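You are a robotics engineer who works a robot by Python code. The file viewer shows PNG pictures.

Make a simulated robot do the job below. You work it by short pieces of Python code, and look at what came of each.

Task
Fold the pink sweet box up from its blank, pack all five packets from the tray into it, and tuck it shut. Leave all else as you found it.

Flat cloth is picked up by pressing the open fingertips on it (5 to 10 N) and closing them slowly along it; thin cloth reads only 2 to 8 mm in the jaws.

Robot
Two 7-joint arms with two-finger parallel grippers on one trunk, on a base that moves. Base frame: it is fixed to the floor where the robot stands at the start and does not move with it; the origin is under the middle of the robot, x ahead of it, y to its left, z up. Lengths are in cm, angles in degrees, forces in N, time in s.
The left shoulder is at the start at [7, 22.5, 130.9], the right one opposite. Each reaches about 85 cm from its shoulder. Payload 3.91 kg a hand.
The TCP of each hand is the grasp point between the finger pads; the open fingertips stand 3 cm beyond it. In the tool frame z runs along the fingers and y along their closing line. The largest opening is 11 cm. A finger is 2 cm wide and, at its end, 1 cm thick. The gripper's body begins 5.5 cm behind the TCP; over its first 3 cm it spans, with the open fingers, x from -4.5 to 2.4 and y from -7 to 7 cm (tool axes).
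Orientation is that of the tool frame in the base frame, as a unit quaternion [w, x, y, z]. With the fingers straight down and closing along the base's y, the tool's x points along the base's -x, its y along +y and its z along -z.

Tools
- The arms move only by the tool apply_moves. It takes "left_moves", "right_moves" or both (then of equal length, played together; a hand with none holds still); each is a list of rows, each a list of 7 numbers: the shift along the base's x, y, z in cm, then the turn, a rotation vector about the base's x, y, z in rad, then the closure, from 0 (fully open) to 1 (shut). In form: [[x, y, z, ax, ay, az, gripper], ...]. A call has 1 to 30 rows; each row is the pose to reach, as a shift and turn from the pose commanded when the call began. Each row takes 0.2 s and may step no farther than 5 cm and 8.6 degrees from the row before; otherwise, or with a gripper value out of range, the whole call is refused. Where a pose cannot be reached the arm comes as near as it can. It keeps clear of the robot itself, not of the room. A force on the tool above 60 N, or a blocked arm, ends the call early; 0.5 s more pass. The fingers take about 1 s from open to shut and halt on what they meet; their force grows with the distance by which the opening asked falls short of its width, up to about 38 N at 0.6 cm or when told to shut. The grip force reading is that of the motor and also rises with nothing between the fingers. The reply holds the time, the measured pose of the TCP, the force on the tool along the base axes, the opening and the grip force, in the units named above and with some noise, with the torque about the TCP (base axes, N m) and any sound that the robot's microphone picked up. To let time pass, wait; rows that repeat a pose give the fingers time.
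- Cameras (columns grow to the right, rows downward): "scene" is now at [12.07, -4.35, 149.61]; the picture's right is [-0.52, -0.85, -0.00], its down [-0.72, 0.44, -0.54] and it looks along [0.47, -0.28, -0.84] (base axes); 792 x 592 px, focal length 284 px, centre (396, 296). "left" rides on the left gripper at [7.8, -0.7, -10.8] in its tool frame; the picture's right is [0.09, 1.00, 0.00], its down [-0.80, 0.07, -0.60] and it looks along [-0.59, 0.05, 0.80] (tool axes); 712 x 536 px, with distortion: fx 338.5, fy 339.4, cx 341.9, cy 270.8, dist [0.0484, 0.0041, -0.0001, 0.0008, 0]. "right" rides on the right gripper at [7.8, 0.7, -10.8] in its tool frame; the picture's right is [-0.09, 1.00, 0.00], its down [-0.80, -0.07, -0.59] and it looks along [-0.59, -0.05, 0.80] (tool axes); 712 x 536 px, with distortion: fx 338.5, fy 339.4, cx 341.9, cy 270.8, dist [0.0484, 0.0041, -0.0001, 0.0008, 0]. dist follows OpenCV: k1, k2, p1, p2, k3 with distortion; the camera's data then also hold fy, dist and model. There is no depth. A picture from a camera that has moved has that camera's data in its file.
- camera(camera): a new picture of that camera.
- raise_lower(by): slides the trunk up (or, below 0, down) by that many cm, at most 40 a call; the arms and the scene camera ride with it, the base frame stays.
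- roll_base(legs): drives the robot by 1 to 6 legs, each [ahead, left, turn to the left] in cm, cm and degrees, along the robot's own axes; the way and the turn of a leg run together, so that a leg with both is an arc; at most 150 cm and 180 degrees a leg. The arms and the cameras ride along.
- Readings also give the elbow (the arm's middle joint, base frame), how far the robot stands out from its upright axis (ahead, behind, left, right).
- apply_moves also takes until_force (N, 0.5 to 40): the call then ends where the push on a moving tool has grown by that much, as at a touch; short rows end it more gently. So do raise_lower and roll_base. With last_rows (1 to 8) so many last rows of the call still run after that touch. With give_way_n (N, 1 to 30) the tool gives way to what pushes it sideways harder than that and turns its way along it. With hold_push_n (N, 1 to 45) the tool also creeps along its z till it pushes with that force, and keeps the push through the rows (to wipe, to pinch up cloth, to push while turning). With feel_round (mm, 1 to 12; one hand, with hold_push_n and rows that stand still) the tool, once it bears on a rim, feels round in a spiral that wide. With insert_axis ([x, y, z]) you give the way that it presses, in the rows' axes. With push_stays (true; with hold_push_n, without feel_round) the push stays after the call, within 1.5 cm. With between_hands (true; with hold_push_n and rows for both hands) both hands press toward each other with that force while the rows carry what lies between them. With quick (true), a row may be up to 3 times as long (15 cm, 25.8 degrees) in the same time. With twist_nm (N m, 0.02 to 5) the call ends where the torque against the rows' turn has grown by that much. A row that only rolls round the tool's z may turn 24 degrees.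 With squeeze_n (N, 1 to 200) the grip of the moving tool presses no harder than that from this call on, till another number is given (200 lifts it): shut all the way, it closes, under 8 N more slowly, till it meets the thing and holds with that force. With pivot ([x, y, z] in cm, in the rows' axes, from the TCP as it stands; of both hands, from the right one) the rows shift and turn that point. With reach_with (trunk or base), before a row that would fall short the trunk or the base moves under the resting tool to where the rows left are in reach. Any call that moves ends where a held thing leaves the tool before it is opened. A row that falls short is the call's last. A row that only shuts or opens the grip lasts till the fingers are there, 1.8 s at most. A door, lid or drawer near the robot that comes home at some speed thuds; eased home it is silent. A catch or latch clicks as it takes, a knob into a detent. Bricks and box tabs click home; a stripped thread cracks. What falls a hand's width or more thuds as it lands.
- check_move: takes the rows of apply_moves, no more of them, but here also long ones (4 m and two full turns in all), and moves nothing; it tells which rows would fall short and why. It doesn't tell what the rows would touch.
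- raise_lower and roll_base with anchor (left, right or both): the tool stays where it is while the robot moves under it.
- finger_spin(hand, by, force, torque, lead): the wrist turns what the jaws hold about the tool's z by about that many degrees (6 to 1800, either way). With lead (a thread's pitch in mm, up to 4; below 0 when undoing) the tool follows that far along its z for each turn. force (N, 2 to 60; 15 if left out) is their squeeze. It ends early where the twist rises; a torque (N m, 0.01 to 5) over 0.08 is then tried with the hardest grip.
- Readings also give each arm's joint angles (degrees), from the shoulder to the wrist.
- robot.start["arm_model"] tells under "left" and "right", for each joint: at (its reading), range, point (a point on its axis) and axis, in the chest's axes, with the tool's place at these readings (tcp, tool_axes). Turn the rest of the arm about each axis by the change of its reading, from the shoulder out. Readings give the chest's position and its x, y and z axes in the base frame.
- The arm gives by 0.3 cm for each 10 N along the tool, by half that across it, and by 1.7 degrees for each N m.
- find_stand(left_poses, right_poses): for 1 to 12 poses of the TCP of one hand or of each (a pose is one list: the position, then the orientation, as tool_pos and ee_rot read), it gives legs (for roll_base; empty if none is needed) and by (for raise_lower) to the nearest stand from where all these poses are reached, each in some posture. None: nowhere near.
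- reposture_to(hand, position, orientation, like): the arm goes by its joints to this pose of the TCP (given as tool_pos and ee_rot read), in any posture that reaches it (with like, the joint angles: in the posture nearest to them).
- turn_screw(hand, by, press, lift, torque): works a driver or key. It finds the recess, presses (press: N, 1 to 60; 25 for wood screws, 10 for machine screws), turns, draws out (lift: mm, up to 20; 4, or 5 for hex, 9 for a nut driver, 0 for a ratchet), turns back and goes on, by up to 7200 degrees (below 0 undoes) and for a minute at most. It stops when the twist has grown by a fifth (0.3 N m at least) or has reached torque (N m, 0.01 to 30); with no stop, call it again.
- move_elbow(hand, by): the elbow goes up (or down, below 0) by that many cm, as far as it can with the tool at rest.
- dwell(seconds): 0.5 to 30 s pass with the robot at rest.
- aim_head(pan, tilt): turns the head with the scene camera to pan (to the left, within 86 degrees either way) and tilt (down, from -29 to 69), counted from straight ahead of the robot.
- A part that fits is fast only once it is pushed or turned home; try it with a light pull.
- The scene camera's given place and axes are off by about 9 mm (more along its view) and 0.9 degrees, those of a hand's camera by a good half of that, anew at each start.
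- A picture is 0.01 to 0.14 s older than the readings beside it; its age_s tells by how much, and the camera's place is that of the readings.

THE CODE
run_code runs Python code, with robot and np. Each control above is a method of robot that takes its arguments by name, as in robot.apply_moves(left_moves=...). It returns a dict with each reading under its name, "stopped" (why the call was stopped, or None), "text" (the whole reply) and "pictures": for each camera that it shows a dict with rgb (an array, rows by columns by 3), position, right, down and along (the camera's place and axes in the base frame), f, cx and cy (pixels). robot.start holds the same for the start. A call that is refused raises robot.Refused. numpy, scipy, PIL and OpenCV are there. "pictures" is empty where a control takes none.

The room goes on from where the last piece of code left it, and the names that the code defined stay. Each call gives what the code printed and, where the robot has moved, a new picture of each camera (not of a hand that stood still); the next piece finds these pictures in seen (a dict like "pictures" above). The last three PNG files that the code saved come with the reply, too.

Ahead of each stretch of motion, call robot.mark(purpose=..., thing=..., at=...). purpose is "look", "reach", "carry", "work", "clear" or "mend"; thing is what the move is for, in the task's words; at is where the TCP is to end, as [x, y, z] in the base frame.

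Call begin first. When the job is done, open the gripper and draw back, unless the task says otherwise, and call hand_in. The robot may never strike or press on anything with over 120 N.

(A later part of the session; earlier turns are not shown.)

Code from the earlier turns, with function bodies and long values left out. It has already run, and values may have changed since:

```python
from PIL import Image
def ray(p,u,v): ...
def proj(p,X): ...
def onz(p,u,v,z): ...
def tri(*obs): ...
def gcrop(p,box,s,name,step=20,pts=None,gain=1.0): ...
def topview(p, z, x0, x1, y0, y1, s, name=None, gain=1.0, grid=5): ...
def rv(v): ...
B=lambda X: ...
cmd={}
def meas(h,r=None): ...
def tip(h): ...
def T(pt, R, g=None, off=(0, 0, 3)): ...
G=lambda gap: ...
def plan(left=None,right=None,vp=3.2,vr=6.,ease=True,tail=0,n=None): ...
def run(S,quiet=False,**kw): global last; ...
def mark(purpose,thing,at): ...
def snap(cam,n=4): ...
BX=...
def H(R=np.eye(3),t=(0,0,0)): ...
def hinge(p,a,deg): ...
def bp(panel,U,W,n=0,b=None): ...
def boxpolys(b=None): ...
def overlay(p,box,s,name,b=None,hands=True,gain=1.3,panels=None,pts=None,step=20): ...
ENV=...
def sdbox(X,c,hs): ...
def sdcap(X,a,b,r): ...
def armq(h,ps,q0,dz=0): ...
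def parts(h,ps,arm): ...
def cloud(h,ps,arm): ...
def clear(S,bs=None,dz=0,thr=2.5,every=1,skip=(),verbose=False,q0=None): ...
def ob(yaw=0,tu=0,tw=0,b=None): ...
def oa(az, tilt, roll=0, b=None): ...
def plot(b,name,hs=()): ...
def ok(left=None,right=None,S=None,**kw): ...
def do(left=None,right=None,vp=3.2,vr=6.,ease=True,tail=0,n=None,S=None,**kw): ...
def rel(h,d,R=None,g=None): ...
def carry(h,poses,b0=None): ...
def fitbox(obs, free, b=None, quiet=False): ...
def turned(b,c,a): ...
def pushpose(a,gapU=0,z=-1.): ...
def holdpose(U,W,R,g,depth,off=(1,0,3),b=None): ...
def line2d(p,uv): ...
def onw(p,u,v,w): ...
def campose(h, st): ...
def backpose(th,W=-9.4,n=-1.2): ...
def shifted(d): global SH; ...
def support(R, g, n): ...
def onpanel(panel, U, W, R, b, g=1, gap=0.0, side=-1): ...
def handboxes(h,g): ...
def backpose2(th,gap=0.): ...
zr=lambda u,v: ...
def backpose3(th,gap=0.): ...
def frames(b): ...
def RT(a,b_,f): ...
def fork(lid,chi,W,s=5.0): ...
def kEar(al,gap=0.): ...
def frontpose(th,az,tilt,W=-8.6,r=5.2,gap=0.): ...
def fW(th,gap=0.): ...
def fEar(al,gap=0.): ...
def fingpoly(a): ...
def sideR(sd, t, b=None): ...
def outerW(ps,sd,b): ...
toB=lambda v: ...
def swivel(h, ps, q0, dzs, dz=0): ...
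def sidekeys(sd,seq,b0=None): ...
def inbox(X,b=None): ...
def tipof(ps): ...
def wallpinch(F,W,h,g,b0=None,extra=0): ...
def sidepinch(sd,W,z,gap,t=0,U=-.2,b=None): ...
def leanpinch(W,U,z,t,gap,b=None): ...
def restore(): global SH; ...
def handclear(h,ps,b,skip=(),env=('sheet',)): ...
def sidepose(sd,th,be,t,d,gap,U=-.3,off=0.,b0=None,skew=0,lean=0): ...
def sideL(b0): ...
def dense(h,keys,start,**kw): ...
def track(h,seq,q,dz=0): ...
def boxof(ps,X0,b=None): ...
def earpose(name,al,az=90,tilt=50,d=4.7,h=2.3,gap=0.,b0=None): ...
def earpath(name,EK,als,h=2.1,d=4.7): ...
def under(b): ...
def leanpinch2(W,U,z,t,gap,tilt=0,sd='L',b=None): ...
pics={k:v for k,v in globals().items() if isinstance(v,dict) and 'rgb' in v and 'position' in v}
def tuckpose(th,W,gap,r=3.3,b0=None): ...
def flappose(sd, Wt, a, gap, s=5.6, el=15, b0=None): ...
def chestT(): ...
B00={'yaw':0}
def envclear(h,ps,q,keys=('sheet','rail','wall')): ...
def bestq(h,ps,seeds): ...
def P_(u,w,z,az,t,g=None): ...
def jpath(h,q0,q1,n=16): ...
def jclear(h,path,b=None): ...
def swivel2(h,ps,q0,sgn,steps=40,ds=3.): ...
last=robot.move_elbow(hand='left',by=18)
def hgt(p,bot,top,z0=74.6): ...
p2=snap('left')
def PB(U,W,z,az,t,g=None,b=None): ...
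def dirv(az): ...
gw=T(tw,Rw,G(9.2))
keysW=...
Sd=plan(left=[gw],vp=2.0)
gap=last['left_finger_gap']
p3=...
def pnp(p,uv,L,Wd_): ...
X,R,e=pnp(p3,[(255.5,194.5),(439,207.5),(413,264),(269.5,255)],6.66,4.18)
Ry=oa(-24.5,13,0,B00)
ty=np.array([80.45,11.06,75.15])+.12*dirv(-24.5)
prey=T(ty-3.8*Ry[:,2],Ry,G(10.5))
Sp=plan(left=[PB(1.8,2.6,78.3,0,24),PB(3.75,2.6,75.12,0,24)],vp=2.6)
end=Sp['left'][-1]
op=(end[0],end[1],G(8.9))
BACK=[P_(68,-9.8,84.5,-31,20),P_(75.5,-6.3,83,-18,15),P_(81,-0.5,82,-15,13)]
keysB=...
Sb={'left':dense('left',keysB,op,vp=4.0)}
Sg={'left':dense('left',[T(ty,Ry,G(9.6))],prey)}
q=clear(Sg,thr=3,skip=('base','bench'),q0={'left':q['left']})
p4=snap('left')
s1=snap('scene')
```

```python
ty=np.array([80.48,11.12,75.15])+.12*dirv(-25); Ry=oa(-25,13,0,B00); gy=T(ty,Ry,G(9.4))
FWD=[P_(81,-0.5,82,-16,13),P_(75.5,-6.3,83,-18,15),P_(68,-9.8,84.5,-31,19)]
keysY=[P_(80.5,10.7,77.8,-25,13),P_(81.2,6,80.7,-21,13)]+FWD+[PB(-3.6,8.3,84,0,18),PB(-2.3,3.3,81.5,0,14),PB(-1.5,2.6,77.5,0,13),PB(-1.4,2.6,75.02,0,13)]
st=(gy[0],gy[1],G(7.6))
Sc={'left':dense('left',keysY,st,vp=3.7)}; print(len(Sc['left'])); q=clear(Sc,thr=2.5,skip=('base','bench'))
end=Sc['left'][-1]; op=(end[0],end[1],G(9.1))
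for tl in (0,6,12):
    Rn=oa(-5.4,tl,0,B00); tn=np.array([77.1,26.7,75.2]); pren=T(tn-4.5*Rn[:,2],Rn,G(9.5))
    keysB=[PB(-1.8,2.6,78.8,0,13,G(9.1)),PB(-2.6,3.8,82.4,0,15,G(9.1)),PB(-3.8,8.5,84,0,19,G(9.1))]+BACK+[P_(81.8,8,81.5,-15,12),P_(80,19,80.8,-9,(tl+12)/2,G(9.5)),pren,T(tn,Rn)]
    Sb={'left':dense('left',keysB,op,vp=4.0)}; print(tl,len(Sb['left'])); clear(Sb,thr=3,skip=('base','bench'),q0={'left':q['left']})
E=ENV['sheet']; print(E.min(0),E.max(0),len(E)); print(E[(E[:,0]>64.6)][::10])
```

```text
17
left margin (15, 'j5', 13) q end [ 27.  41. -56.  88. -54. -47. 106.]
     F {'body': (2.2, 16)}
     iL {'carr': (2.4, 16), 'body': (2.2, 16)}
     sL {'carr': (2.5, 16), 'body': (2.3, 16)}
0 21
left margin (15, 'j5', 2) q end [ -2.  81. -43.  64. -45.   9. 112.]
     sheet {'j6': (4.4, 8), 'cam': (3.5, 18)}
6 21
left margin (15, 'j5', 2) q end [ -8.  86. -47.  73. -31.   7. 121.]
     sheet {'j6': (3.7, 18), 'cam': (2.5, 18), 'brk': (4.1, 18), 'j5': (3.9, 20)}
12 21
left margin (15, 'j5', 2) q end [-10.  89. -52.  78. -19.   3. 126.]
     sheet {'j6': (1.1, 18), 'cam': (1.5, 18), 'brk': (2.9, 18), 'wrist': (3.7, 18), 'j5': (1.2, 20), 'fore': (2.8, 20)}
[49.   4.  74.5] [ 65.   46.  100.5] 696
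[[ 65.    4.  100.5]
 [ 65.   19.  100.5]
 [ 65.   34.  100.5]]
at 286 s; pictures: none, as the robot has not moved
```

```python
cands=[]
def scan(k,v,depth=0):
    if isinstance(v,dict) and 'rgb' in v and 'position' in v: cands.append((k,v))
    elif isinstance(v,dict) and depth<2:
        for kk,vv in list(v.items()): scan(f'{k}[{kk}]',vv,depth+1)
    elif isinstance(v,(list,tuple)) and depth<2 and len(v)<50:
        for i,vv in enumerate(v): scan(f'{k}[{i}]',vv,depth+1)
for k,v in list(globals().items()):
    if k not in('cands',) and not k.startswith('__'): scan(k,v)
for k,v in cands:
    X=np.array([[66,25,82.],[64,25,90.]]); 
    al=(X-np.array(v['position']))@np.array(v['along']); uv=proj(v,X)
    vis=(al>0)&(uv[:,0]>0)&(uv[:,0]<v['rgb'].shape[1])&(uv[:,1]>0)&(uv[:,1]<v['rgb'].shape[0])
    if v['rgb'].shape[1]==712: print(k,np.round(v['position']),np.round(v['along'],2),vis,uv.round().tolist())
```

```text
seen[right] [ 19. -34. 100.] [-0.05 -0.91 -0.4 ] [False False] [[30.0, 599.0], [67.0, 520.0]]
seen[left] [72. -4. 91.] [ 0.61 -0.45 -0.65] [False False] [[-633.0, 1219.0], [-76.0, 596.0]]
P0[right] [ 31. -47. 107.] [ 0.59 -0.05 -0.81] [False False] [[1205.0, 361.0], [1619.0, 458.0]]
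P0[left] [ 37.  -1. 107.] [ 0.59  0.05 -0.8 ] [ True  True] [[550.0, 364.0], [607.0, 424.0]]
L0 [ 37.  -1. 107.] [ 0.59  0.05 -0.8 ] [ True  True] [[550.0, 364.0], [607.0, 424.0]]
obs[0][0] [ 47.  -9. 102.] [ 0.6  -0.66 -0.46] [False False] [[-5469064.0, 3201432.0], [-11245.0, 5290.0]]
obs[1][0] [ 47.  -9. 102.] [ 0.6  -0.66 -0.46] [False False] [[-5469064.0, 3201432.0], [-11245.0, 5290.0]]
obs[2][0] [ 47.  -9. 102.] [ 0.6  -0.66 -0.46] [False False] [[-5469064.0, 3201432.0], [-11245.0, 5290.0]]
obs[3][0] [ 47.  -9. 102.] [ 0.6  -0.66 -0.46] [False False] [[-5469064.0, 3201432.0], [-11245.0, 5290.0]]
obs[4][0] [ 47.  -9. 102.] [ 0.6  -0.66 -0.46] [False False] [[-5469064.0, 3201432.0], [-11245.0, 5290.0]]
obs[5][0] [ 47.  -9. 102.] [ 0.6  -0.66 -0.46] [False False] [[-5469064.0, 3201432.0], [-11245.0, 5290.0]]
obs[6][0] [ 47.  -9. 102.] [ 0.6  -0.66 -0.46] [False False] [[-5469064.0, 3201432.0], [-11245.0, 5290.0]]
R1 [ 24. -17. 105.] [ 0.59 -0.04 -0.81] [False False] [[736.0, 422.0], [844.0, 498.0]]
R2 [ 26. -23.  95.] [ 0.85 -0.05 -0.52] [False False] [[833.0, 330.0], [952.0, 413.0]]
R3 [ 26. -53.  95.] [ 0.81 -0.28 -0.52] [False False] [[7556.0, -400.0], [33853.0, -572.0]]
L3 [ 42. -34. 107.] [ 0.58 -0.11 -0.81] [False False] [[1368.0, 196.0], [2226.0, 228.0]]
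FT[0][1] [ 42. -34. 107.] [ 0.58 -0.11 -0.81] [False False] [[1368.0, 196.0], [2226.0, 228.0]]
FT[1][1] [ 42. -34. 107.] [ 0.58 -0.11 -0.81] [False False] [[1368.0, 196.0], [2226.0, 228.0]]
FT[2][1] [ 42. -34. 107.] [ 0.58 -0.11 -0.81] [False False] [[1368.0, 196.0], [2226.0, 228.0]]
FT[3][1] [ 42. -34. 107.] [ 0.58 -0.11 -0.81] [False False] [[1368.0, 196.0], [2226.0, 228.0]]
FT[4][1] [ 31. -47. 107.] [ 0.59 -0.05 -0.81] [False False] [[1205.0, 361.0], [1619.0, 458.0]]
FT[5][1] [ 31. -47. 107.] [ 0.59 -0.05 -0.81] [False False] [[1205.0, 361.0], [1619.0, 458.0]]
FT[6][1] [ 31. -47. 107.] [ 0.59 -0.05 -0.81] [False False] [[1205.0, 361.0], [1619.0, 458.0]]
FT[7][1] [ 31. -47. 107.] [ 0.59 -0.05 -0.81] [False False] [[1205.0, 361.0], [1619.0, 458.0]]
lc [ 51. -14.  85.] [ 0.51 -0.63 -0.58] [False False] [[-866.0, 721.0], [-316.0, 419.0]]
o2[0][0] [46. -6. 80.] [ 0.6  -0.77 -0.22] [False False] [[-1354.0, 235.0], [-678.0, 19.0]]
o2[1][0] [46. -6. 80.] [ 0.6  -0.77 -0.22] [False False] [[-1354.0, 235.0], [-678.0, 19.0]]
o2[2][0] [46. -6. 80.] [ 0.6  -0.77 -0.22] [False False] [[-1354.0, 235.0], [-678.0, 19.0]]
o2[3][0] [46. -6. 80.] [ 0.6  -0.77 -0.22] [False False] [[-1354.0, 235.0], [-678.0, 19.0]]
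o2[4][0] [46. -6. 80.] [ 0.6  -0.77 -0.22] [False False] [[-1354.0, 235.0], [-678.0, 19.0]]
o2[5][0] [46. -6. 80.] [ 0.6  -0.77 -0.22] [False False] [[-1354.0, 235.0], [-678.0, 19.0]]
o2[6][0] [46. -6. 80.] [ 0.6  -0.77 -0.22] [False False] [[-1354.0, 235.0], [-678.0, 19.0]]
pl [ 47.  -9. 102.] [ 0.6  -0.66 -0.46] [False False] [[-5469064.0, 3201432.0], [-11245.0, 5290.0]]
rc [ 27. -35.  81.] [ 0.85  0.52 -0.08] [ True  True] [[506.0, 289.0], [523.0, 333.0]]
pc [ 36. -33.  87.] [ 0.3  -0.51 -0.81] [False False] [[-2593.0, 2054.0], [-785.0, 891.0]]
rc1 [ 25. -40.  82.] [ 0.9   0.38 -0.2 ] [ True  True] [[596.0, 325.0], [622.0, 374.0]]
pr [ 41. -18.  82.] [ 0.53 -0.81 -0.25] [False False] [[-548.0, 465.0], [-359.0, 303.0]]
pics[L0] [ 37.  -1. 107.] [ 0.59  0.05 -0.8 ] [ True  True] [[550.0, 364.0], [607.0, 424.0]]
pics[R1] [ 24. -17. 105.] [ 0.59 -0.04 -0.81] [False False] [[736.0, 422.0], [844.0, 498.0]]
pics[R2] [ 26. -23.  95.] [ 0.85 -0.05 -0.52] [False False] [[833.0, 330.0], [952.0, 413.0]]
pics[R3] [ 26. -53.  95.] [ 0.81 -0.28 -0.52] [False False] [[7556.0, -400.0], [33853.0, -572.0]]
pics[L3] [ 42. -34. 107.] [ 0.58 -0.11 -0.81] [False False] [[1368.0, 196.0], [2226.0, 228.0]]
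pics[lc] [ 51. -14.  85.] [ 0.51 -0.63 -0.58] [False False] [[-866.0, 721.0], [-316.0, 419.0]]
pics[pl] [ 43. -23.  81.] [ 0.68  0.7  -0.22] [ True  True] [[453.0, 363.0], [470.0, 426.0]]
pics[rc] [ 27. -35.  81.] [ 0.85  0.52 -0.08] [ True  True] [[506.0, 289.0], [523.0, 333.0]]
pics[pc] [ 36. -33.  87.] [ 0.3  -0.51 -0.81] [False False] [[-2593.0, 2054.0], [-785.0, 891.0]]
pics[rc1] [ 25. -40.  82.] [ 0.9   0.38 -0.2 ] [ True  True] [[596.0, 325.0], [622.0, 374.0]]
pics[pr] [ 41. -18.  82.] [ 0.53 -0.81 -0.25] [False False] [[-548.0, 465.0], [-359.0, 303.0]]
p1 [75. 21. 92.] [ 0.66 -0.46 -0.6 ] [False False] [[13279.0, 134122.0], [471.0, 694.0]]
p2 [77. 33. 88.] [ 0.54 -0.69 -0.49] [False False] [[-6285.0, -2636.0], [53425.0, -1053.0]]
p3 [ 50. -11.  92.] [ 0.66 -0.57 -0.49] [False False] [[-35853.0, 12559.0], [-2151.0, 727.0]]
p4 [71. 15. 90.] [ 0.72 -0.28 -0.64] [False False] [[-844442.0, 1209477.0], [-9.0, 590.0]]
at 286 s; pictures: none, as the robot has not moved
```

```python
def rot180(p,name,gain=1.4):
    a=np.clip(p['rgb'].astype(float)*gain,0,255).astype(np.uint8)[::-1,::-1]; Image.fromarray(a).resize((1068,804),Image.BICUBIC).save(name)
rot180(pics['pl'],'a.png'); rot180(pics['rc1'],'b.png'); rot180(pics['rc'],'c.png')
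```

```text
at 286 s; pictures: a.png, b.png, c.png
```

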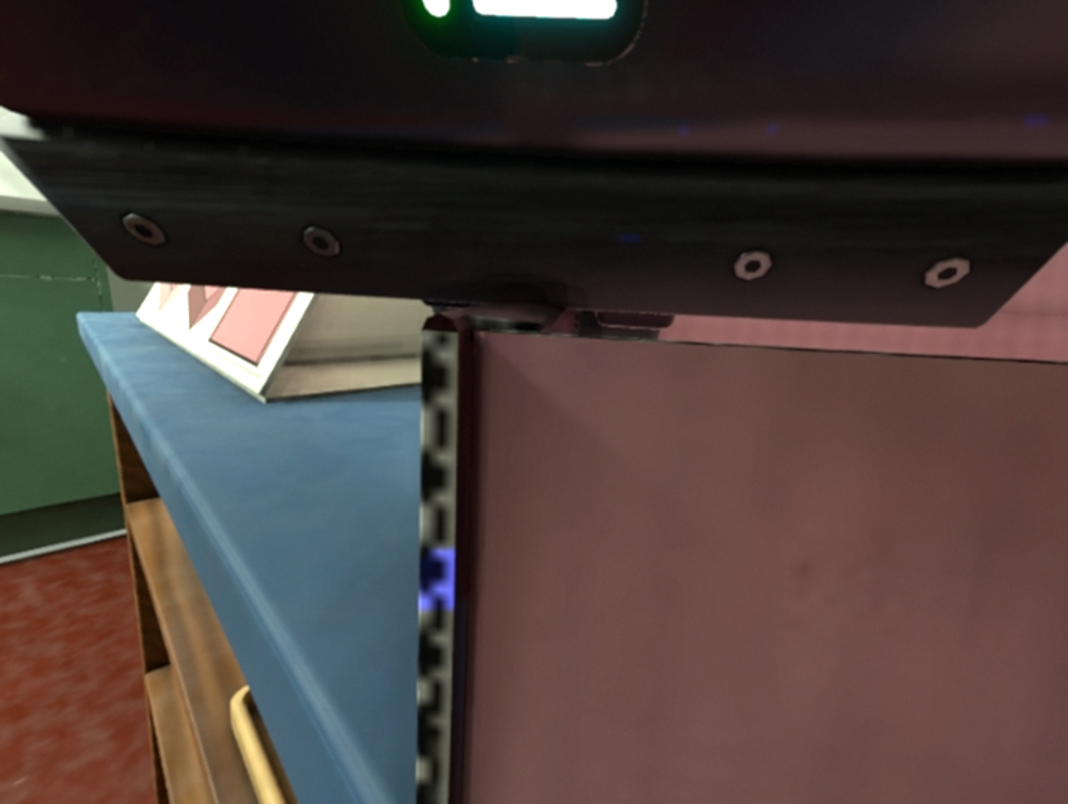

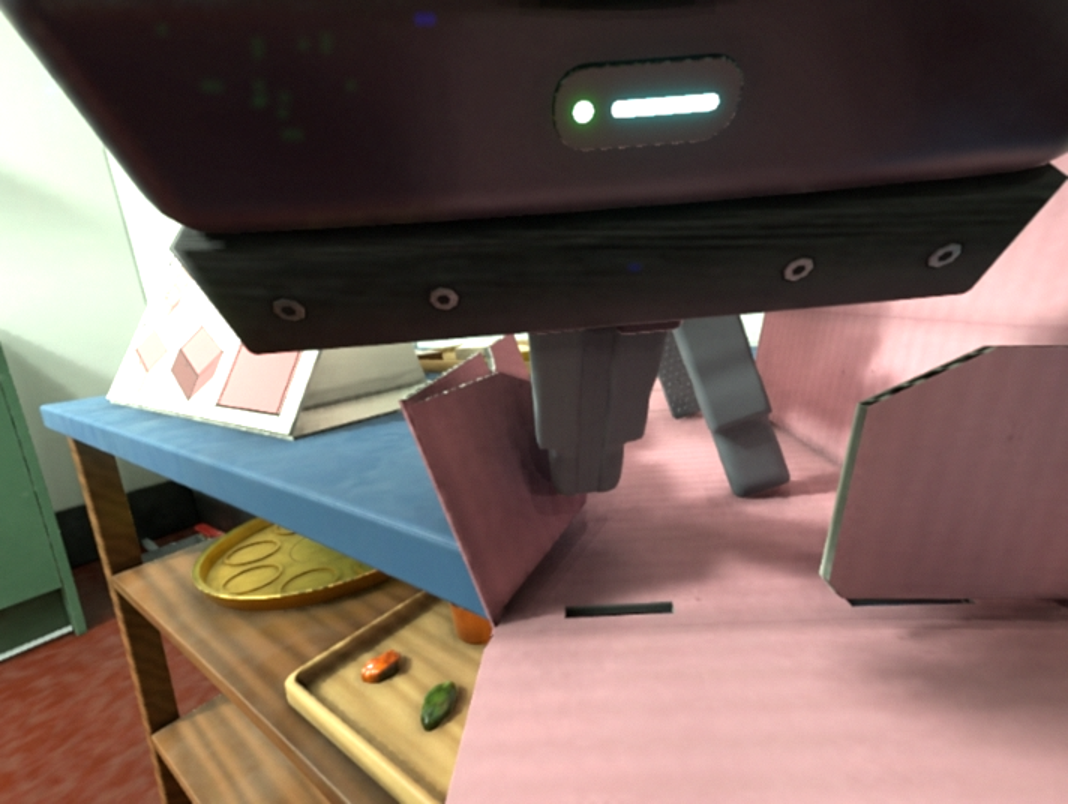

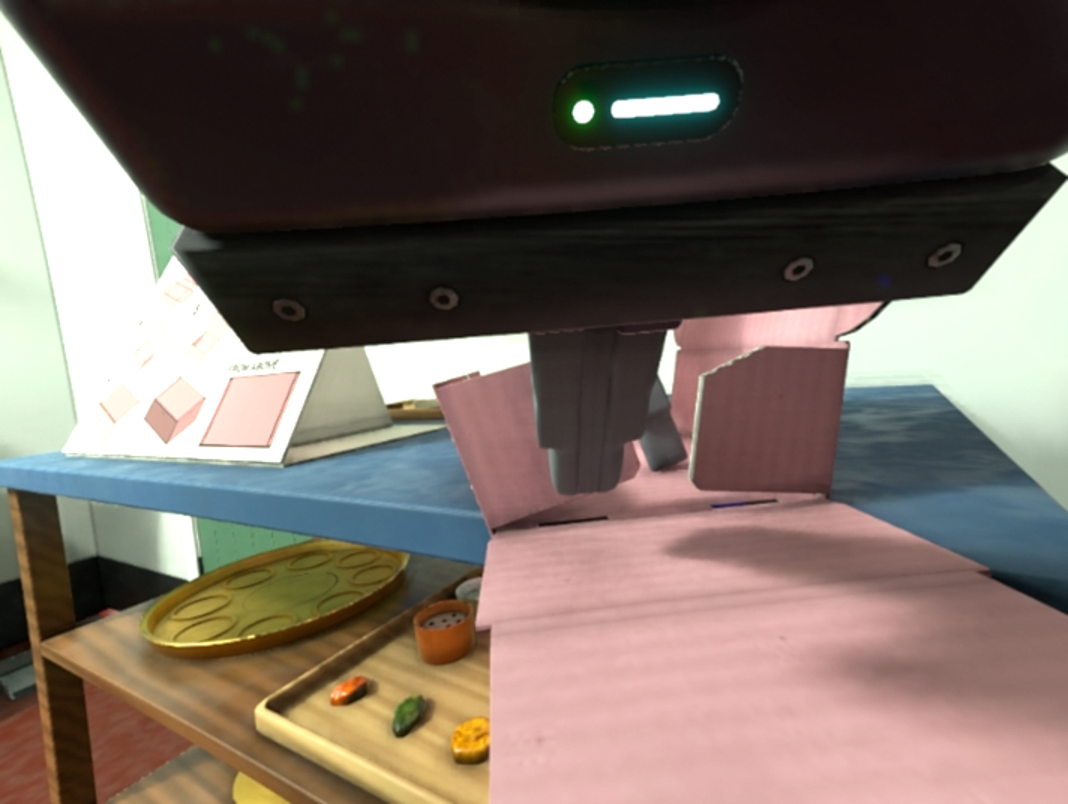

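```python
f=lambda x,y:(711.5-x/1.5,535.5-y/1.5)
for p,b0,t0 in((pics['rc'],(392,423),(365,349)),(pics['rc1'],(428,381),(414,343))):
    X=onz(p,*f(*b0),74.45); print('foot',X)
    o,d=ray(p,*f(*b0)); Y=o+d*(68.6-o[0])/d[0]; print(' foot at u 68.6',Y)
    o,d=ray(p,*f(*t0)); Z=o+d*(Y[1]-o[1])/d[1]; print(' top',Z,'slope du/dz',(Z[0]-Y[0])/(Z[2]-Y[2]))
```

```text
foot [71.13 17.07 74.45]
 foot at u 68.6 [68.6  14.09 74.85]
 top [66.07 14.09 83.76] slope du/dz -0.2831688994026596
foot [65.75 -9.52 74.45]
 foot at u 68.6 [68.6  -7.4  73.91]
 top [67.09 -7.4  78.01] slope du/dz -0.3687284196513547
at 286 s; pictures: none, as the robot has not moved
```

```python
ENV['sheet']=np.vstack([ENV['sheet'],[[68.8-.3*(z-74.4),w,z] for z in np.arange(74.4,97,1.5) for w in np.arange(4.2,46.1,1.5)]])
q=clear(Sc,thr=2.5,skip=('base','bench'))
Sd=plan(left=[gy],vp=2.0); Sd['left']+=[(gy[0],gy[1],1.0)]
run(Sd,squeeze_n=12)
gap=last['left_finger_gap']
assert last['stopped'] is None and 7.0<gap<8.4
mark('carry','yellow packet (MURKI)',keysY[-1][0])
do(left=keysY,vp=3.7)
p5=snap('left'); Image.fromarray(np.clip(p5['rgb']*1.5,0,255).astype(np.uint8)).save('a.png')
```

```text
left margin (15, 'j5', 13) q end [ 27.  41. -56.  88. -54. -47. 106.]
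     F {'body': (2.2, 16)}
     iL {'carr': (2.4, 16), 'body': (2.2, 16)}
     sL {'carr': (2.5, 16), 'body': (2.3, 16)}
     sheet {'cam': (2.9, 0)}
t 288.4 stopped: None
  left tip [80.72 11.04 75.21] z [ 0.2  -0.09 -0.98] F [-0.49  0.28  0.9 ] M [ 0.01 -0.03  0.  ] gap 7.9 9.1 q [ 13  74 -49  74 -39  -8 100] elb [ 57.  28. 122.]
  right tip [ 30.67 -41.43  92.24] z [ 0.13 -0.48 -0.87] F [ 0.22 -0.04  0.5 ] M [-0.03  0.01  0.03] gap 4.01 0.1 q [ -2  23 -25 125 -43 -98 101] elb [ -6. -29. 103.]
  > left joints allow a turn about the tool's z of: [280.0, -340.0]
  > stops so far: 1
t 292.3 stopped: None
  left tip [ 59.6  -18.83  75.08] z [ 0.16 -0.16 -0.97] F [0.4  0.42 0.1 ] M [ 0.01 -0.01  0.  ] gap 7.86 10.8 q [ 28  43 -57  90 -54 -46 106] elb [ 56.  15. 111.]
  right tip [ 30.65 -41.46  92.24] z [ 0.13 -0.48 -0.87] F [-0.48 -0.13 -0.4 ] M [ 0.01  0.02 -0.03] gap 4.01 0.0 q [ -2  23 -25 125 -43 -98 101] elb [ -6. -28. 103.]
  > left joints allow a turn about the tool's z of: [320.0, -200.0]
  > stops so far: 1
at 292 s; pictures: scene, left, a.png
```

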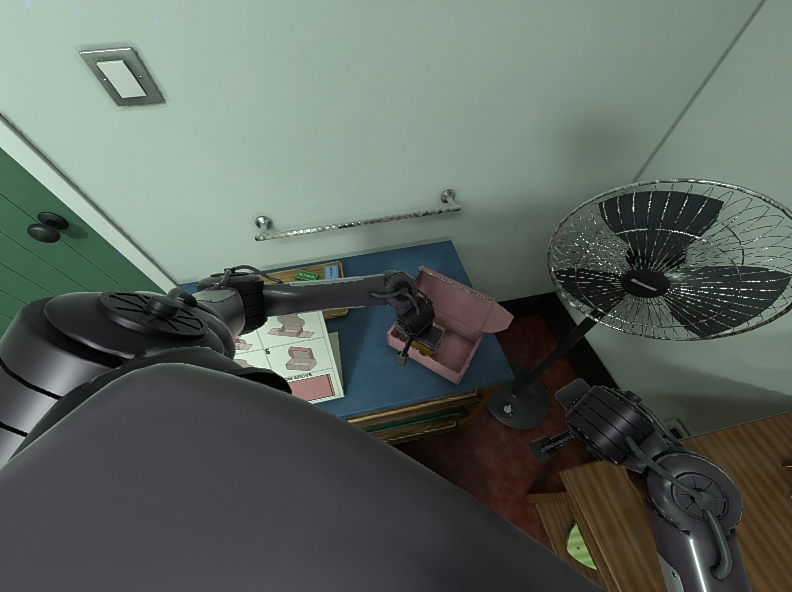

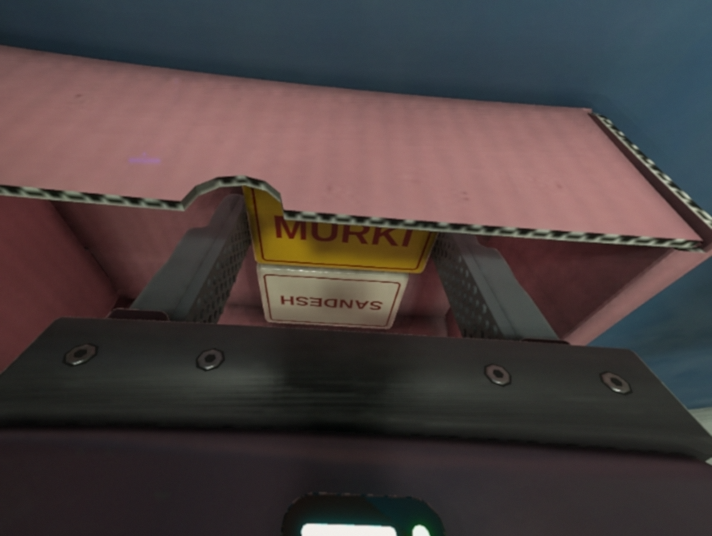

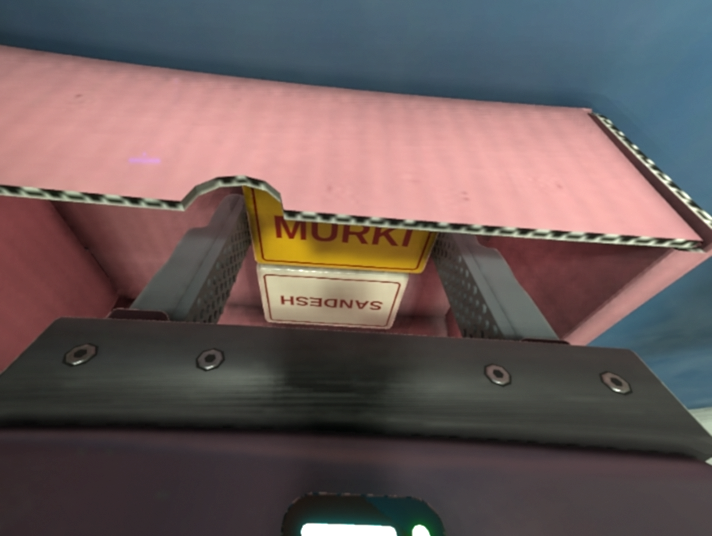

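```python
op=(cmd['left'][0],cmd['left'][1],G(9.2))
tl=0
Rn=oa(-5.4,tl,0,B00); tn=np.array([77.1,26.7,75.2]); pren=P_(78.3,26.7,79.3,-5.4,tl,G(9.2))
keysB=[PB(-1.8,2.6,78.8,0,13,G(9.2)),PB(-2.6,3.8,82.4,0,15,G(9.2)),PB(-3.8,8.5,84,0,19,G(9.2)),P_(68.3,-10,84.5,-31,19),P_(76,-6.6,83,-18,14),P_(81.5,-0.5,82,-15,12),P_(82.2,8,81.3,-15,11),P_(81,19,80.5,-9,5,G(9.2)),pren]
Sb={'left':dense('left',keysB,op,vp=4.0)}; print(tl,len(Sb['left'])); q=clear(Sb,thr=3,skip=('base','bench'))
Sg={'left':dense('left',[T(tn,Rn)],pren)}; q=clear(Sg,thr=3,skip=('base','bench'),q0={'left':q['left']})
for t in (0,4,8):
    Sx={'left':[PB(-1.4,2.6,80,0,t,G(7)),PB(-1.4,2.6,76.7,0,t,G(7))]}; clear(Sx,thr=2.5,skip=('base','bench'))
```

```text
0 20
left margin (15, 'j5', 2) q end [ -0.  87. -45.  68. -47.  12. 115.]
     dL {'carr': (2.9, 7), 'body': (2.9, 7)}
     sheet {'cam': (4.2, 19)}
left margin (38, 'j5', 0) q end [  0.  81. -45.  64. -45.   9. 112.]
     sheet {'cam': (1.9, 1)}
left margin (0, 'j5', 0) q end [ 37.  34. -54.  76. -77. -40. 115.]
     dL {'body': (1.4, 1)}
     tuck {'wrist': (2.4, 0), 'j6': (0.3, 1), 'j5': (2.0, 1)}
left margin (3, 'j5', 0) q end [ 33.  36. -52.  81. -73. -44. 113.]
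     dL {'body': (2.0, 1)}
     tuck {'j6': (1.8, 1)}
left margin (9, 'j5', 0) q end [ 30.  38. -52.  86. -67. -45. 112.]
at 292 s; pictures: none, as the robot has not moved
```

```python
pren=P_(79.0,26.6,79.3,-5.4,2,G(9.2)); keysB[-1]=pren
mark('clear','yellow packet (MURKI)',keysB[1][0])
run({'left':[op]},quiet=True); print(last['left_finger_gap'])
mark('reach','brown packet',P_(78,26.7,75.2,-5.4,2)[0])
do(left=keysB,vp=4.0)
p6=snap('left'); topview(p6,76.3,70,86,18,36,45,'tv.png',gain=1.4,grid=1)
s1=snap('scene'); overlay(s1,(380,255,525,395),6,'s.png',hands=False,panels=[])
```

```text
9.13
t 298.2 stopped: None
  left tip [78.9  26.33 79.29] z [ 0.04 -0.   -1.  ] F [-0.49 -0.86  0.3 ] M [-0.01  0.01  0.02] gap 9.13 0.1 q [ -2  88 -45  70 -42  11 117] elb [ 57.  30. 128.]
  right tip [ 30.7  -41.42  92.25] z [ 0.13 -0.48 -0.87] F [-0.37 -1.66  0.1 ] M [-0.01 -0.   -0.02] gap 4.01 0.1 q [ -2  23 -25 125 -44 -98 102] elb [ -6. -29. 103.]
  > left joints allow a turn about the tool's z of: [290.0, -50.0]
  > stops so far: 1
at 298 s; pictures: scene, left, tv.png, s.png
```

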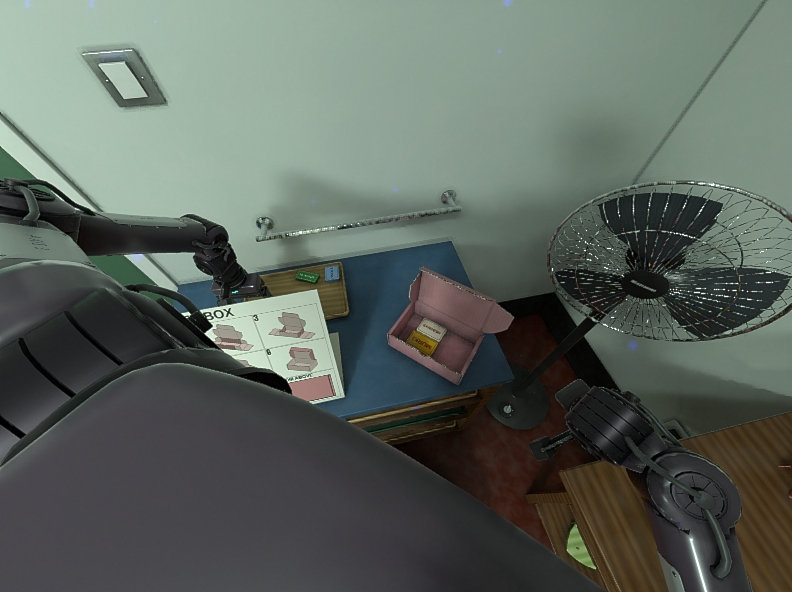

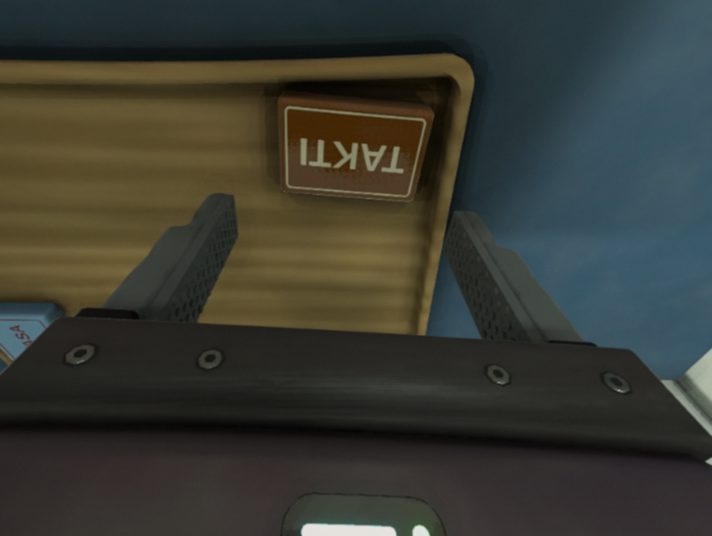

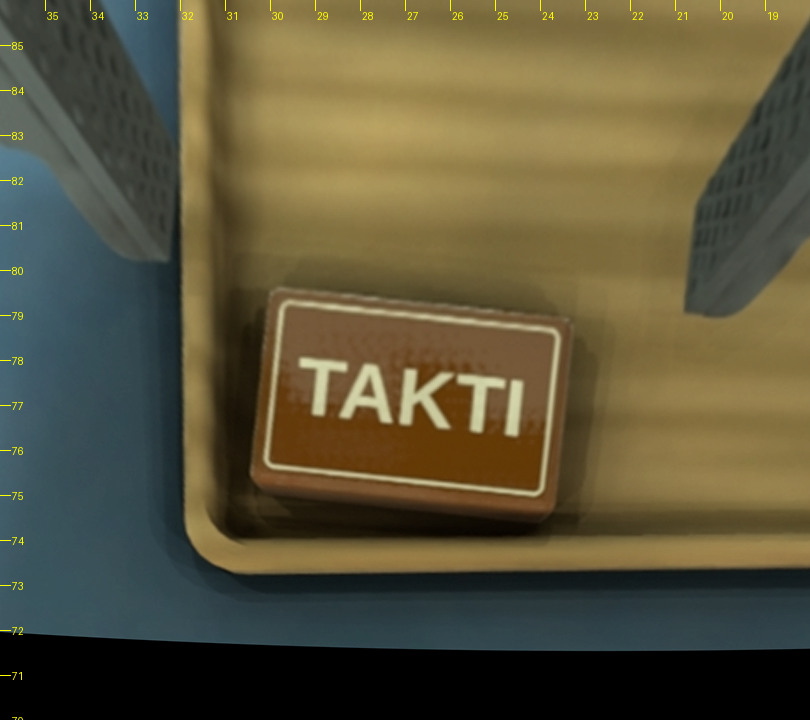

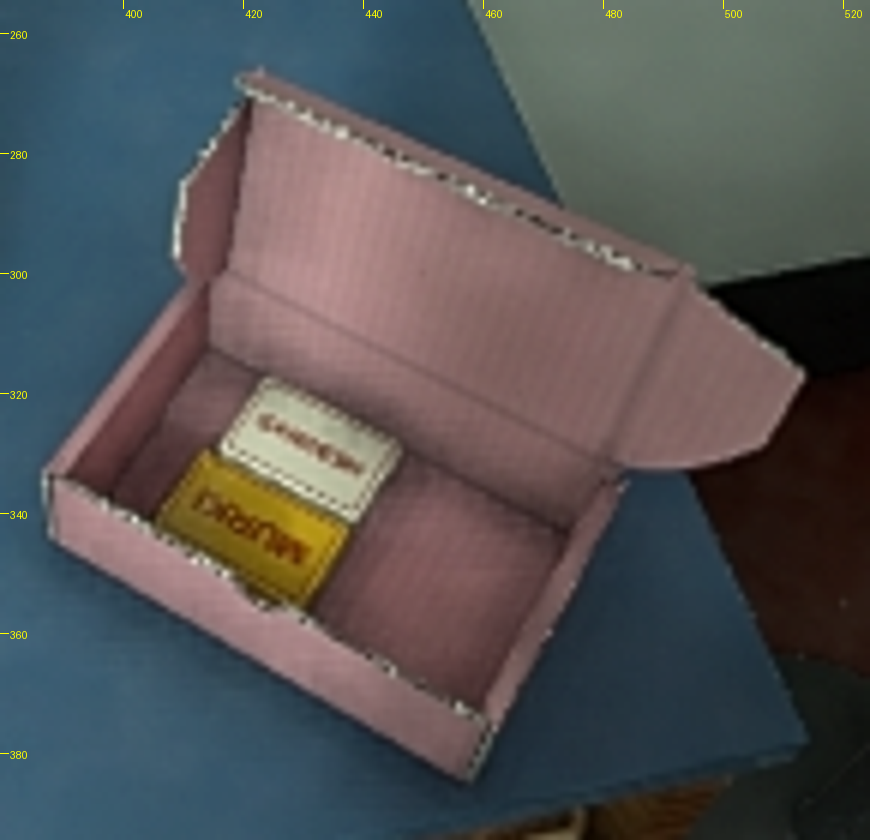

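```python
pp,R=meas('left'); a=last['left_finger_gap']/2
pts=[pp+R@[x,s*(a+d),3] for s in(1,-1) for x in(-1,1) for d in(0,1)]
uv=proj(p6,pts); print(uv.round(1))
gcrop(p6,(390,45,520,290),4,'a.png',step=10,gain=1.9,pts=uv)
gcrop(p6,(180,80,330,260),5,'b.png',step=10,gain=1.9,pts=uv)
print(p6['position'],p2['position'])
```

```text
[[438.1 246.1]
 [459.5 247.4]
 [449.9 206.4]
 [473.2 207.9]
 [238.2 233. ]
 [215.3 231.5]
 [232.9 190.9]
 [207.9 189. ]]
[71.26 26.45 92.27] [76.83 33.49 88.27]
at 298 s; pictures: a.png, b.png
```

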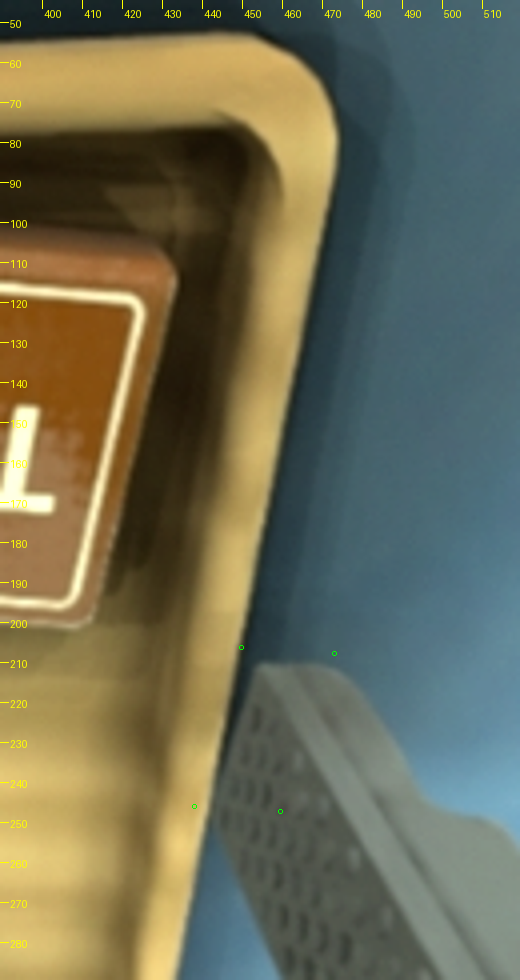

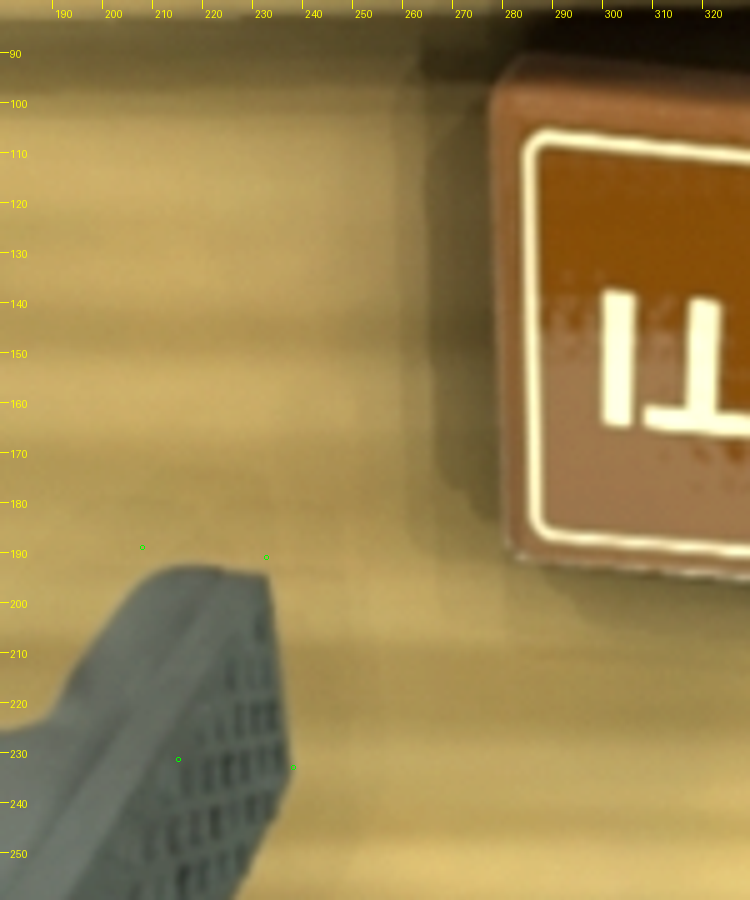

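```python
print(tri((p2,120,39),(p6,285.3,106)),tri((p2,225,115),(p6,287,186.3)))
for z in (76.1,76.3,76.5):
    print(z,'packet left edge',[onz(p6,u,v,z-.2)[:2] for u,v in((433.5,115),(412.5,197))],'right',[onz(p6,u,v,z-.2)[:2] for u,v in((278,100),(280,187))])
    print('   border',[onz(p6,u,v,z)[:2] for u,v in((285.3,106),(425.5,119),(407.5,196),(287,186.3))])
for z in (75.5,75.8,76.1): print(z,'rim outer',onz(p6,456.5,170,z)[:2],onz(p6,473,90,z)[:2],'inner',onz(p6,459.5,92,z)[:2],' p2 outer',onz(p2,540,50,z)[:2])
print(tri((p2,620,170),(p6,712,330)) if 0 else '')
```

```text
(array([74.96, 24.02, 76.54]), [0.019996648078594872, 0.019996648078601673]) (array([78.52, 23.66, 76.59]), [0.003452460151461694, 0.003452460151465422])
76.1 packet left edge [array([75.59, 30.54]), array([79.57, 30.08])] right [array([74.85, 23.64]), array([78.87, 23.17])]
   border [array([75.04, 23.96]), array([75.7 , 30.16]), array([79.41, 29.77]), array([78.75, 23.57])]
76.3 packet left edge [array([75.54, 30.49]), array([79.47, 30.03])] right [array([74.8 , 23.68]), array([78.78, 23.21])]
   border [array([75.  , 23.99]), array([75.64, 30.11]), array([79.31, 29.73]), array([78.66, 23.61])]
76.5 packet left edge [array([75.49, 30.44]), array([79.37, 29.99])] right [array([74.76, 23.71]), array([78.69, 23.25])]
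   border [array([74.95, 24.02]), array([75.59, 30.07]), array([79.21, 29.69]), array([78.56, 23.65])]
75.5 rim outer [78.33 32.22] [74.74 32.2 ] inner [74.8  31.63]  p2 outer [86.17 32.26]
75.8 rim outer [78.21 32.12] [74.68 32.09] inner [74.74 31.53]  p2 outer [85.95 32.29]
76.1 rim outer [78.08 32.02] [74.62 31.99] inner [74.67 31.44]  p2 outer [85.73 32.32]
at 298 s; pictures: none, as the robot has not moved
```

```python
Rn=oa(-6,2,0,B00); g0=G(7.7)
S=plan(left=[T([77.95,26.31,77.6],Rn,g0),T([77.9,26.31,76.6],Rn,g0),T([77.9,26.31,75.25],Rn,g0)],vp=.7,ease=False)
print(len(S['left'])); clear(S,thr=2,skip=('bench',))
do(S=S,until_force=4)
p7=snap('left'); gcrop(p7,(180,120,560,330),2.8,'a.png',gain=1.9)
```

```text
7
left margin (41, 'j5', 0) q end [  0.  81. -45.  65. -43.   8. 113.]
     sheet {'cam': (2.2, 6)}
t 300.7 stopped: stopped in row 7 (left hand): the force on the tool changed by as much as was asked; the commanded pose now lies on the row's line, as far along as the tool got
  left tip [78.09 26.44 75.66] z [ 0.03  0.   -1.  ] F [0.4  0.42 2.1 ] M [ 0.06 -0.   -0.02] gap 7.92 0.1 q [  0  81 -46  65 -42   9 113] elb [ 56.  30. 125.]
  right tip [ 30.7  -41.42  92.24] z [ 0.13 -0.48 -0.87] F [-0.17 -0.15  0.2 ] M [ 0.02 -0.03 -0.04] gap 4.01 0.1 q [ -2  23 -25 125 -43 -98 102] elb [ -6. -29. 103.]
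  > left joints allow a turn about the tool's z of: [290.0, -340.0]
  > stops so far: 1
  > stopped in row 7 (left hand): the force on the tool changed by as much as was asked; the commanded pose now lies on the row's line, as far along as the tool got
at 301 s; pictures: scene, left, a.png
```

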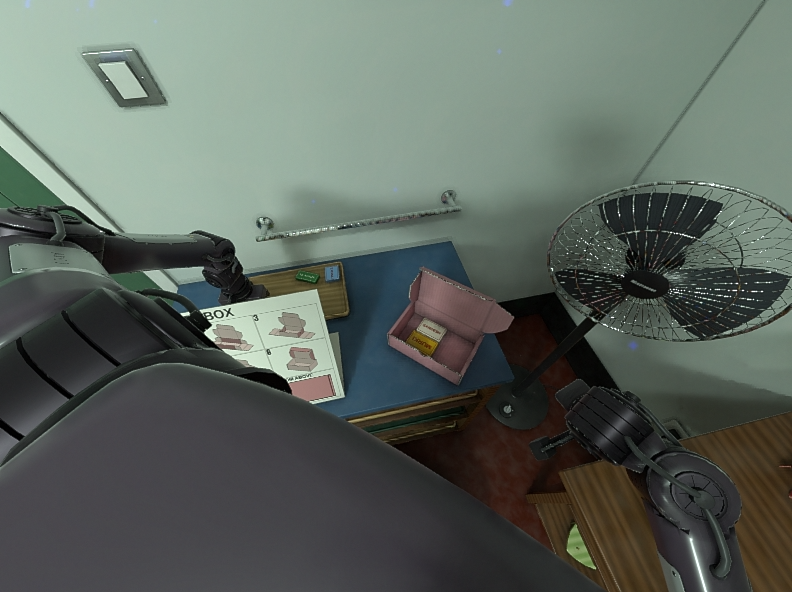

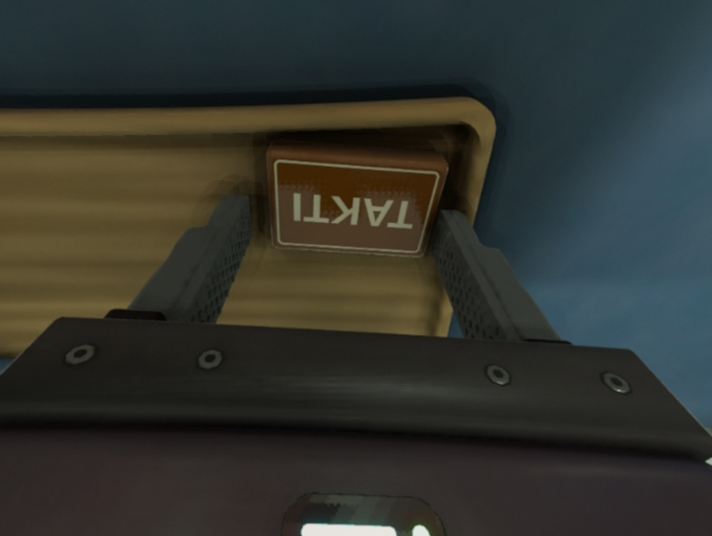

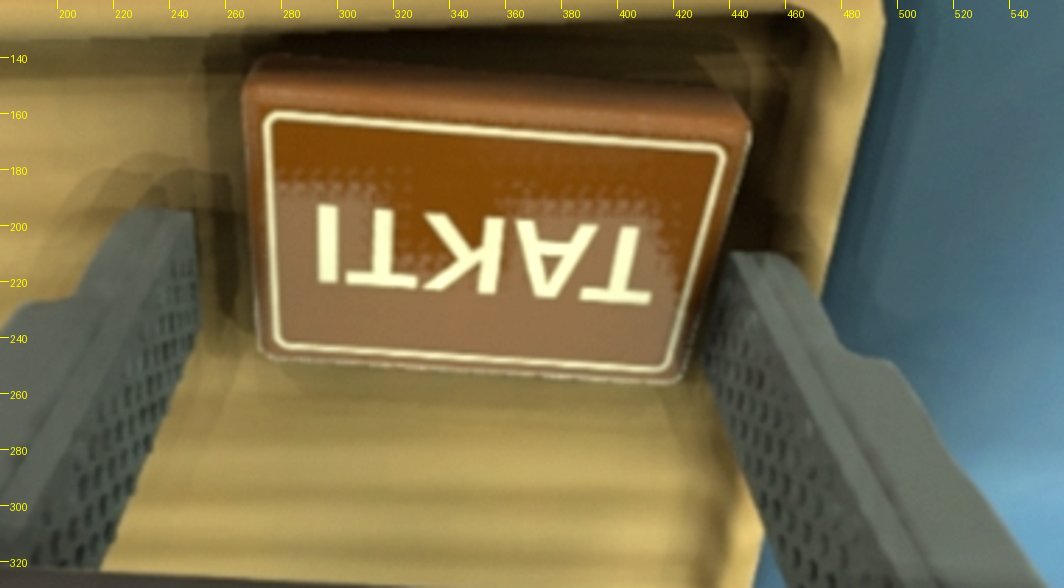

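```python
g0=G(7.8)
S={'left':[T([77.95,26.15,75.68],Rn,g0),T([77.95,26.12,75.5],Rn,g0),T([77.95,26.12,75.28],Rn,g0),T([77.95,26.12,75.28],Rn,1.)]}
run(S,squeeze_n=12)
keysN=[P_(78.3,25.8,77.6,-6,2),P_(80.8,19,80.3,-9,5),P_(82.2,8,81.3,-15,11),P_(81.5,-0.5,82,-16,12),P_(76,-6.6,83,-18,14),P_(68.3,-10,84.5,-31,19),PB(-3.6,8.3,84,0,18),PB(-2.0,3.3,81.5,0,13),PB(-0.75,2.6,78.6,0,9.5),PB(-0.7,2.6,77.15,0,9)]
st=(cmd['left'][0],cmd['left'][1],G(6.7))
Sc={'left':dense('left',keysN,st,vp=3.7)}; print(len(Sc['left'])); q=clear(Sc,thr=2.5,skip=('base','bench'))
```

```text
t 302.8 stopped: None
  left tip [77.8  26.09 75.31] z [ 0.04 -0.01 -1.  ] F [-0.79  0.61  1.1 ] M [-0.01 -0.01  0.  ] gap 6.95 10.9 q [ -1  81 -45  65 -41   9 113] elb [ 56.  30. 125.]
  right tip [ 30.67 -41.43  92.24] z [ 0.13 -0.48 -0.87] F [-0.32 -0.71 -0.3 ] M [ 0.04 -0.02  0.  ] gap 4.01 0.0 q [ -2  23 -25 125 -43 -98 102] elb [ -6. -29. 103.]
  > left joints allow a turn about the tool's z of: [290.0, -340.0]
  > stops so far: 1
21
left margin (13, 'j5', 18) q end [ 31.  38. -52.  85. -66. -46. 111.]
     dL {'body': (2.2, 20)}
     sheet {'cam': (3.1, 0)}
at 303 s; pictures: scene, left
```

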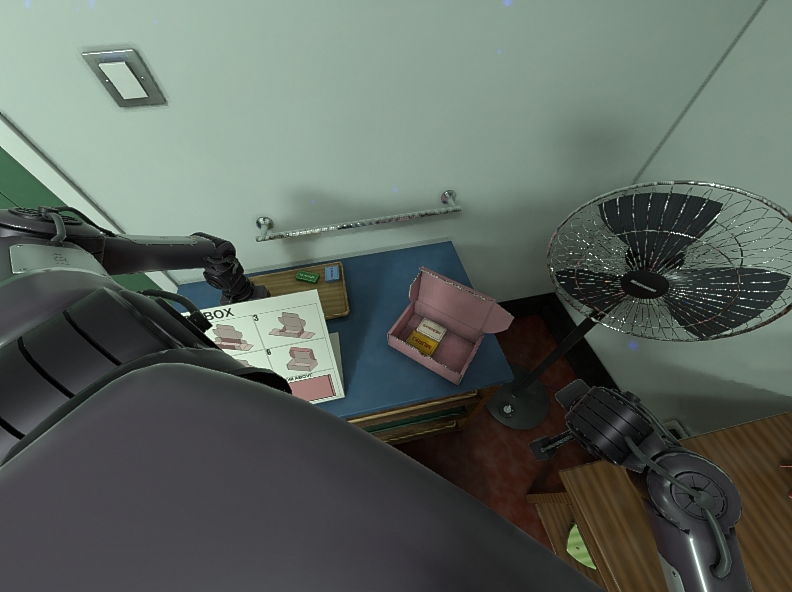

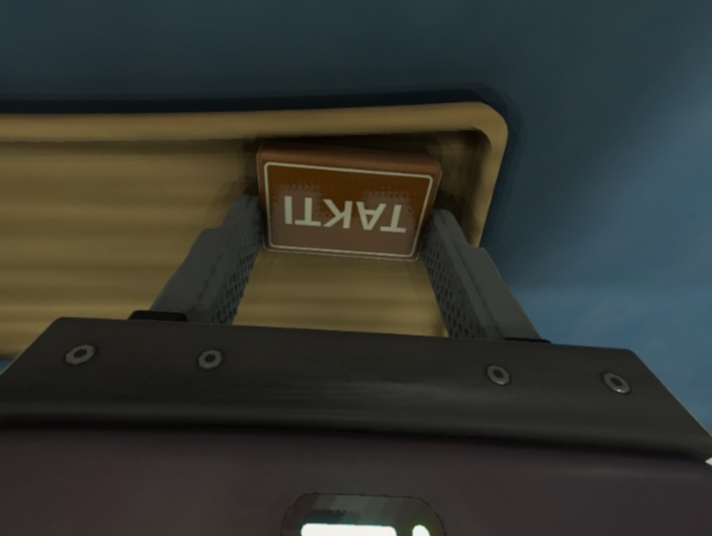

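```python
mark('carry','brown packet (TAKTI)',keysN[-1][0])
do(left=keysN,vp=3.7)
p8=snap('left'); Image.fromarray(np.clip(p8['rgb']*1.5,0,255).astype(np.uint8)).save('a.png')
op=(cmd['left'][0],cmd['left'][1],G(8.2))
Rg=oa(-28.7,29,0,B00); tg=np.array([90.96,12.1,75.25])-.05*dirv(-28.7); preg=T(tg+[-2.6,1.0,2.9],Rg,G(8.7))
keysB=[PB(-1.3,2.6,80,0,10,G(8.2)),PB(-2.6,4.0,82.8,0,15,G(8.2)),PB(-3.8,8.5,84,0,19,G(8.2)),P_(68.3,-10,84.5,-31,19),P_(76,-6.6,83,-18,14),P_(82,-0.5,81.8,-16,14),P_(85,7.5,80.2,-23,21,G(8.7)),preg]
Sb={'left':dense('left',keysB,op,vp=4.0)}; print(len(Sb['left'])); q=clear(Sb,thr=3,skip=('base','bench'))
Sg={'left':dense('left',[T(tg,Rg)],preg)}; q=clear(Sg,thr=3,skip=('base','bench'),q0={'left':q['left']})
```

```text
t 308.1 stopped: None
  left tip [ 59.65 -19.58  77.3 ] z [ 0.11 -0.12 -0.99] F [ 0.24  0.27 -0.5 ] M [ 0.01 -0.01  0.02] gap 6.95 10.8 q [ 29  39 -51  88 -66 -46 111] elb [ 56.  14. 110.]
  right tip [ 30.65 -41.47  92.24] z [ 0.13 -0.48 -0.87] F [1.25 0.35 0.3 ] M [-0.04 -0.01  0.  ] gap 4.01 0.0 q [ -2  23 -25 125 -43 -98 102] elb [ -6. -29. 103.]
  > left joints allow a turn about the tool's z of: [330.0, -210.0]
  > stops so far: 1
16
left margin (12, 'j5', 1) q end [  2.  76. -41.  69. -20.  -1.  91.]
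     dL {'body': (2.7, 6)}
     rail {'body': (4.2, 15), 'knob': (4.4, 15), 'wrist': (3.8, 15)}
left margin (52, 'j4', 1) q end [ 12.  66. -42.  55. -25.   0.  81.]
     rail {'body': (4.7, 0), 'wrist': (2.8, 1), 'j6': (3.2, 1)}
     sheet {'fore': (4.6, 1)}
     wall {'tip': (4.3, 1)}
at 308 s; pictures: scene, left, a.png
```

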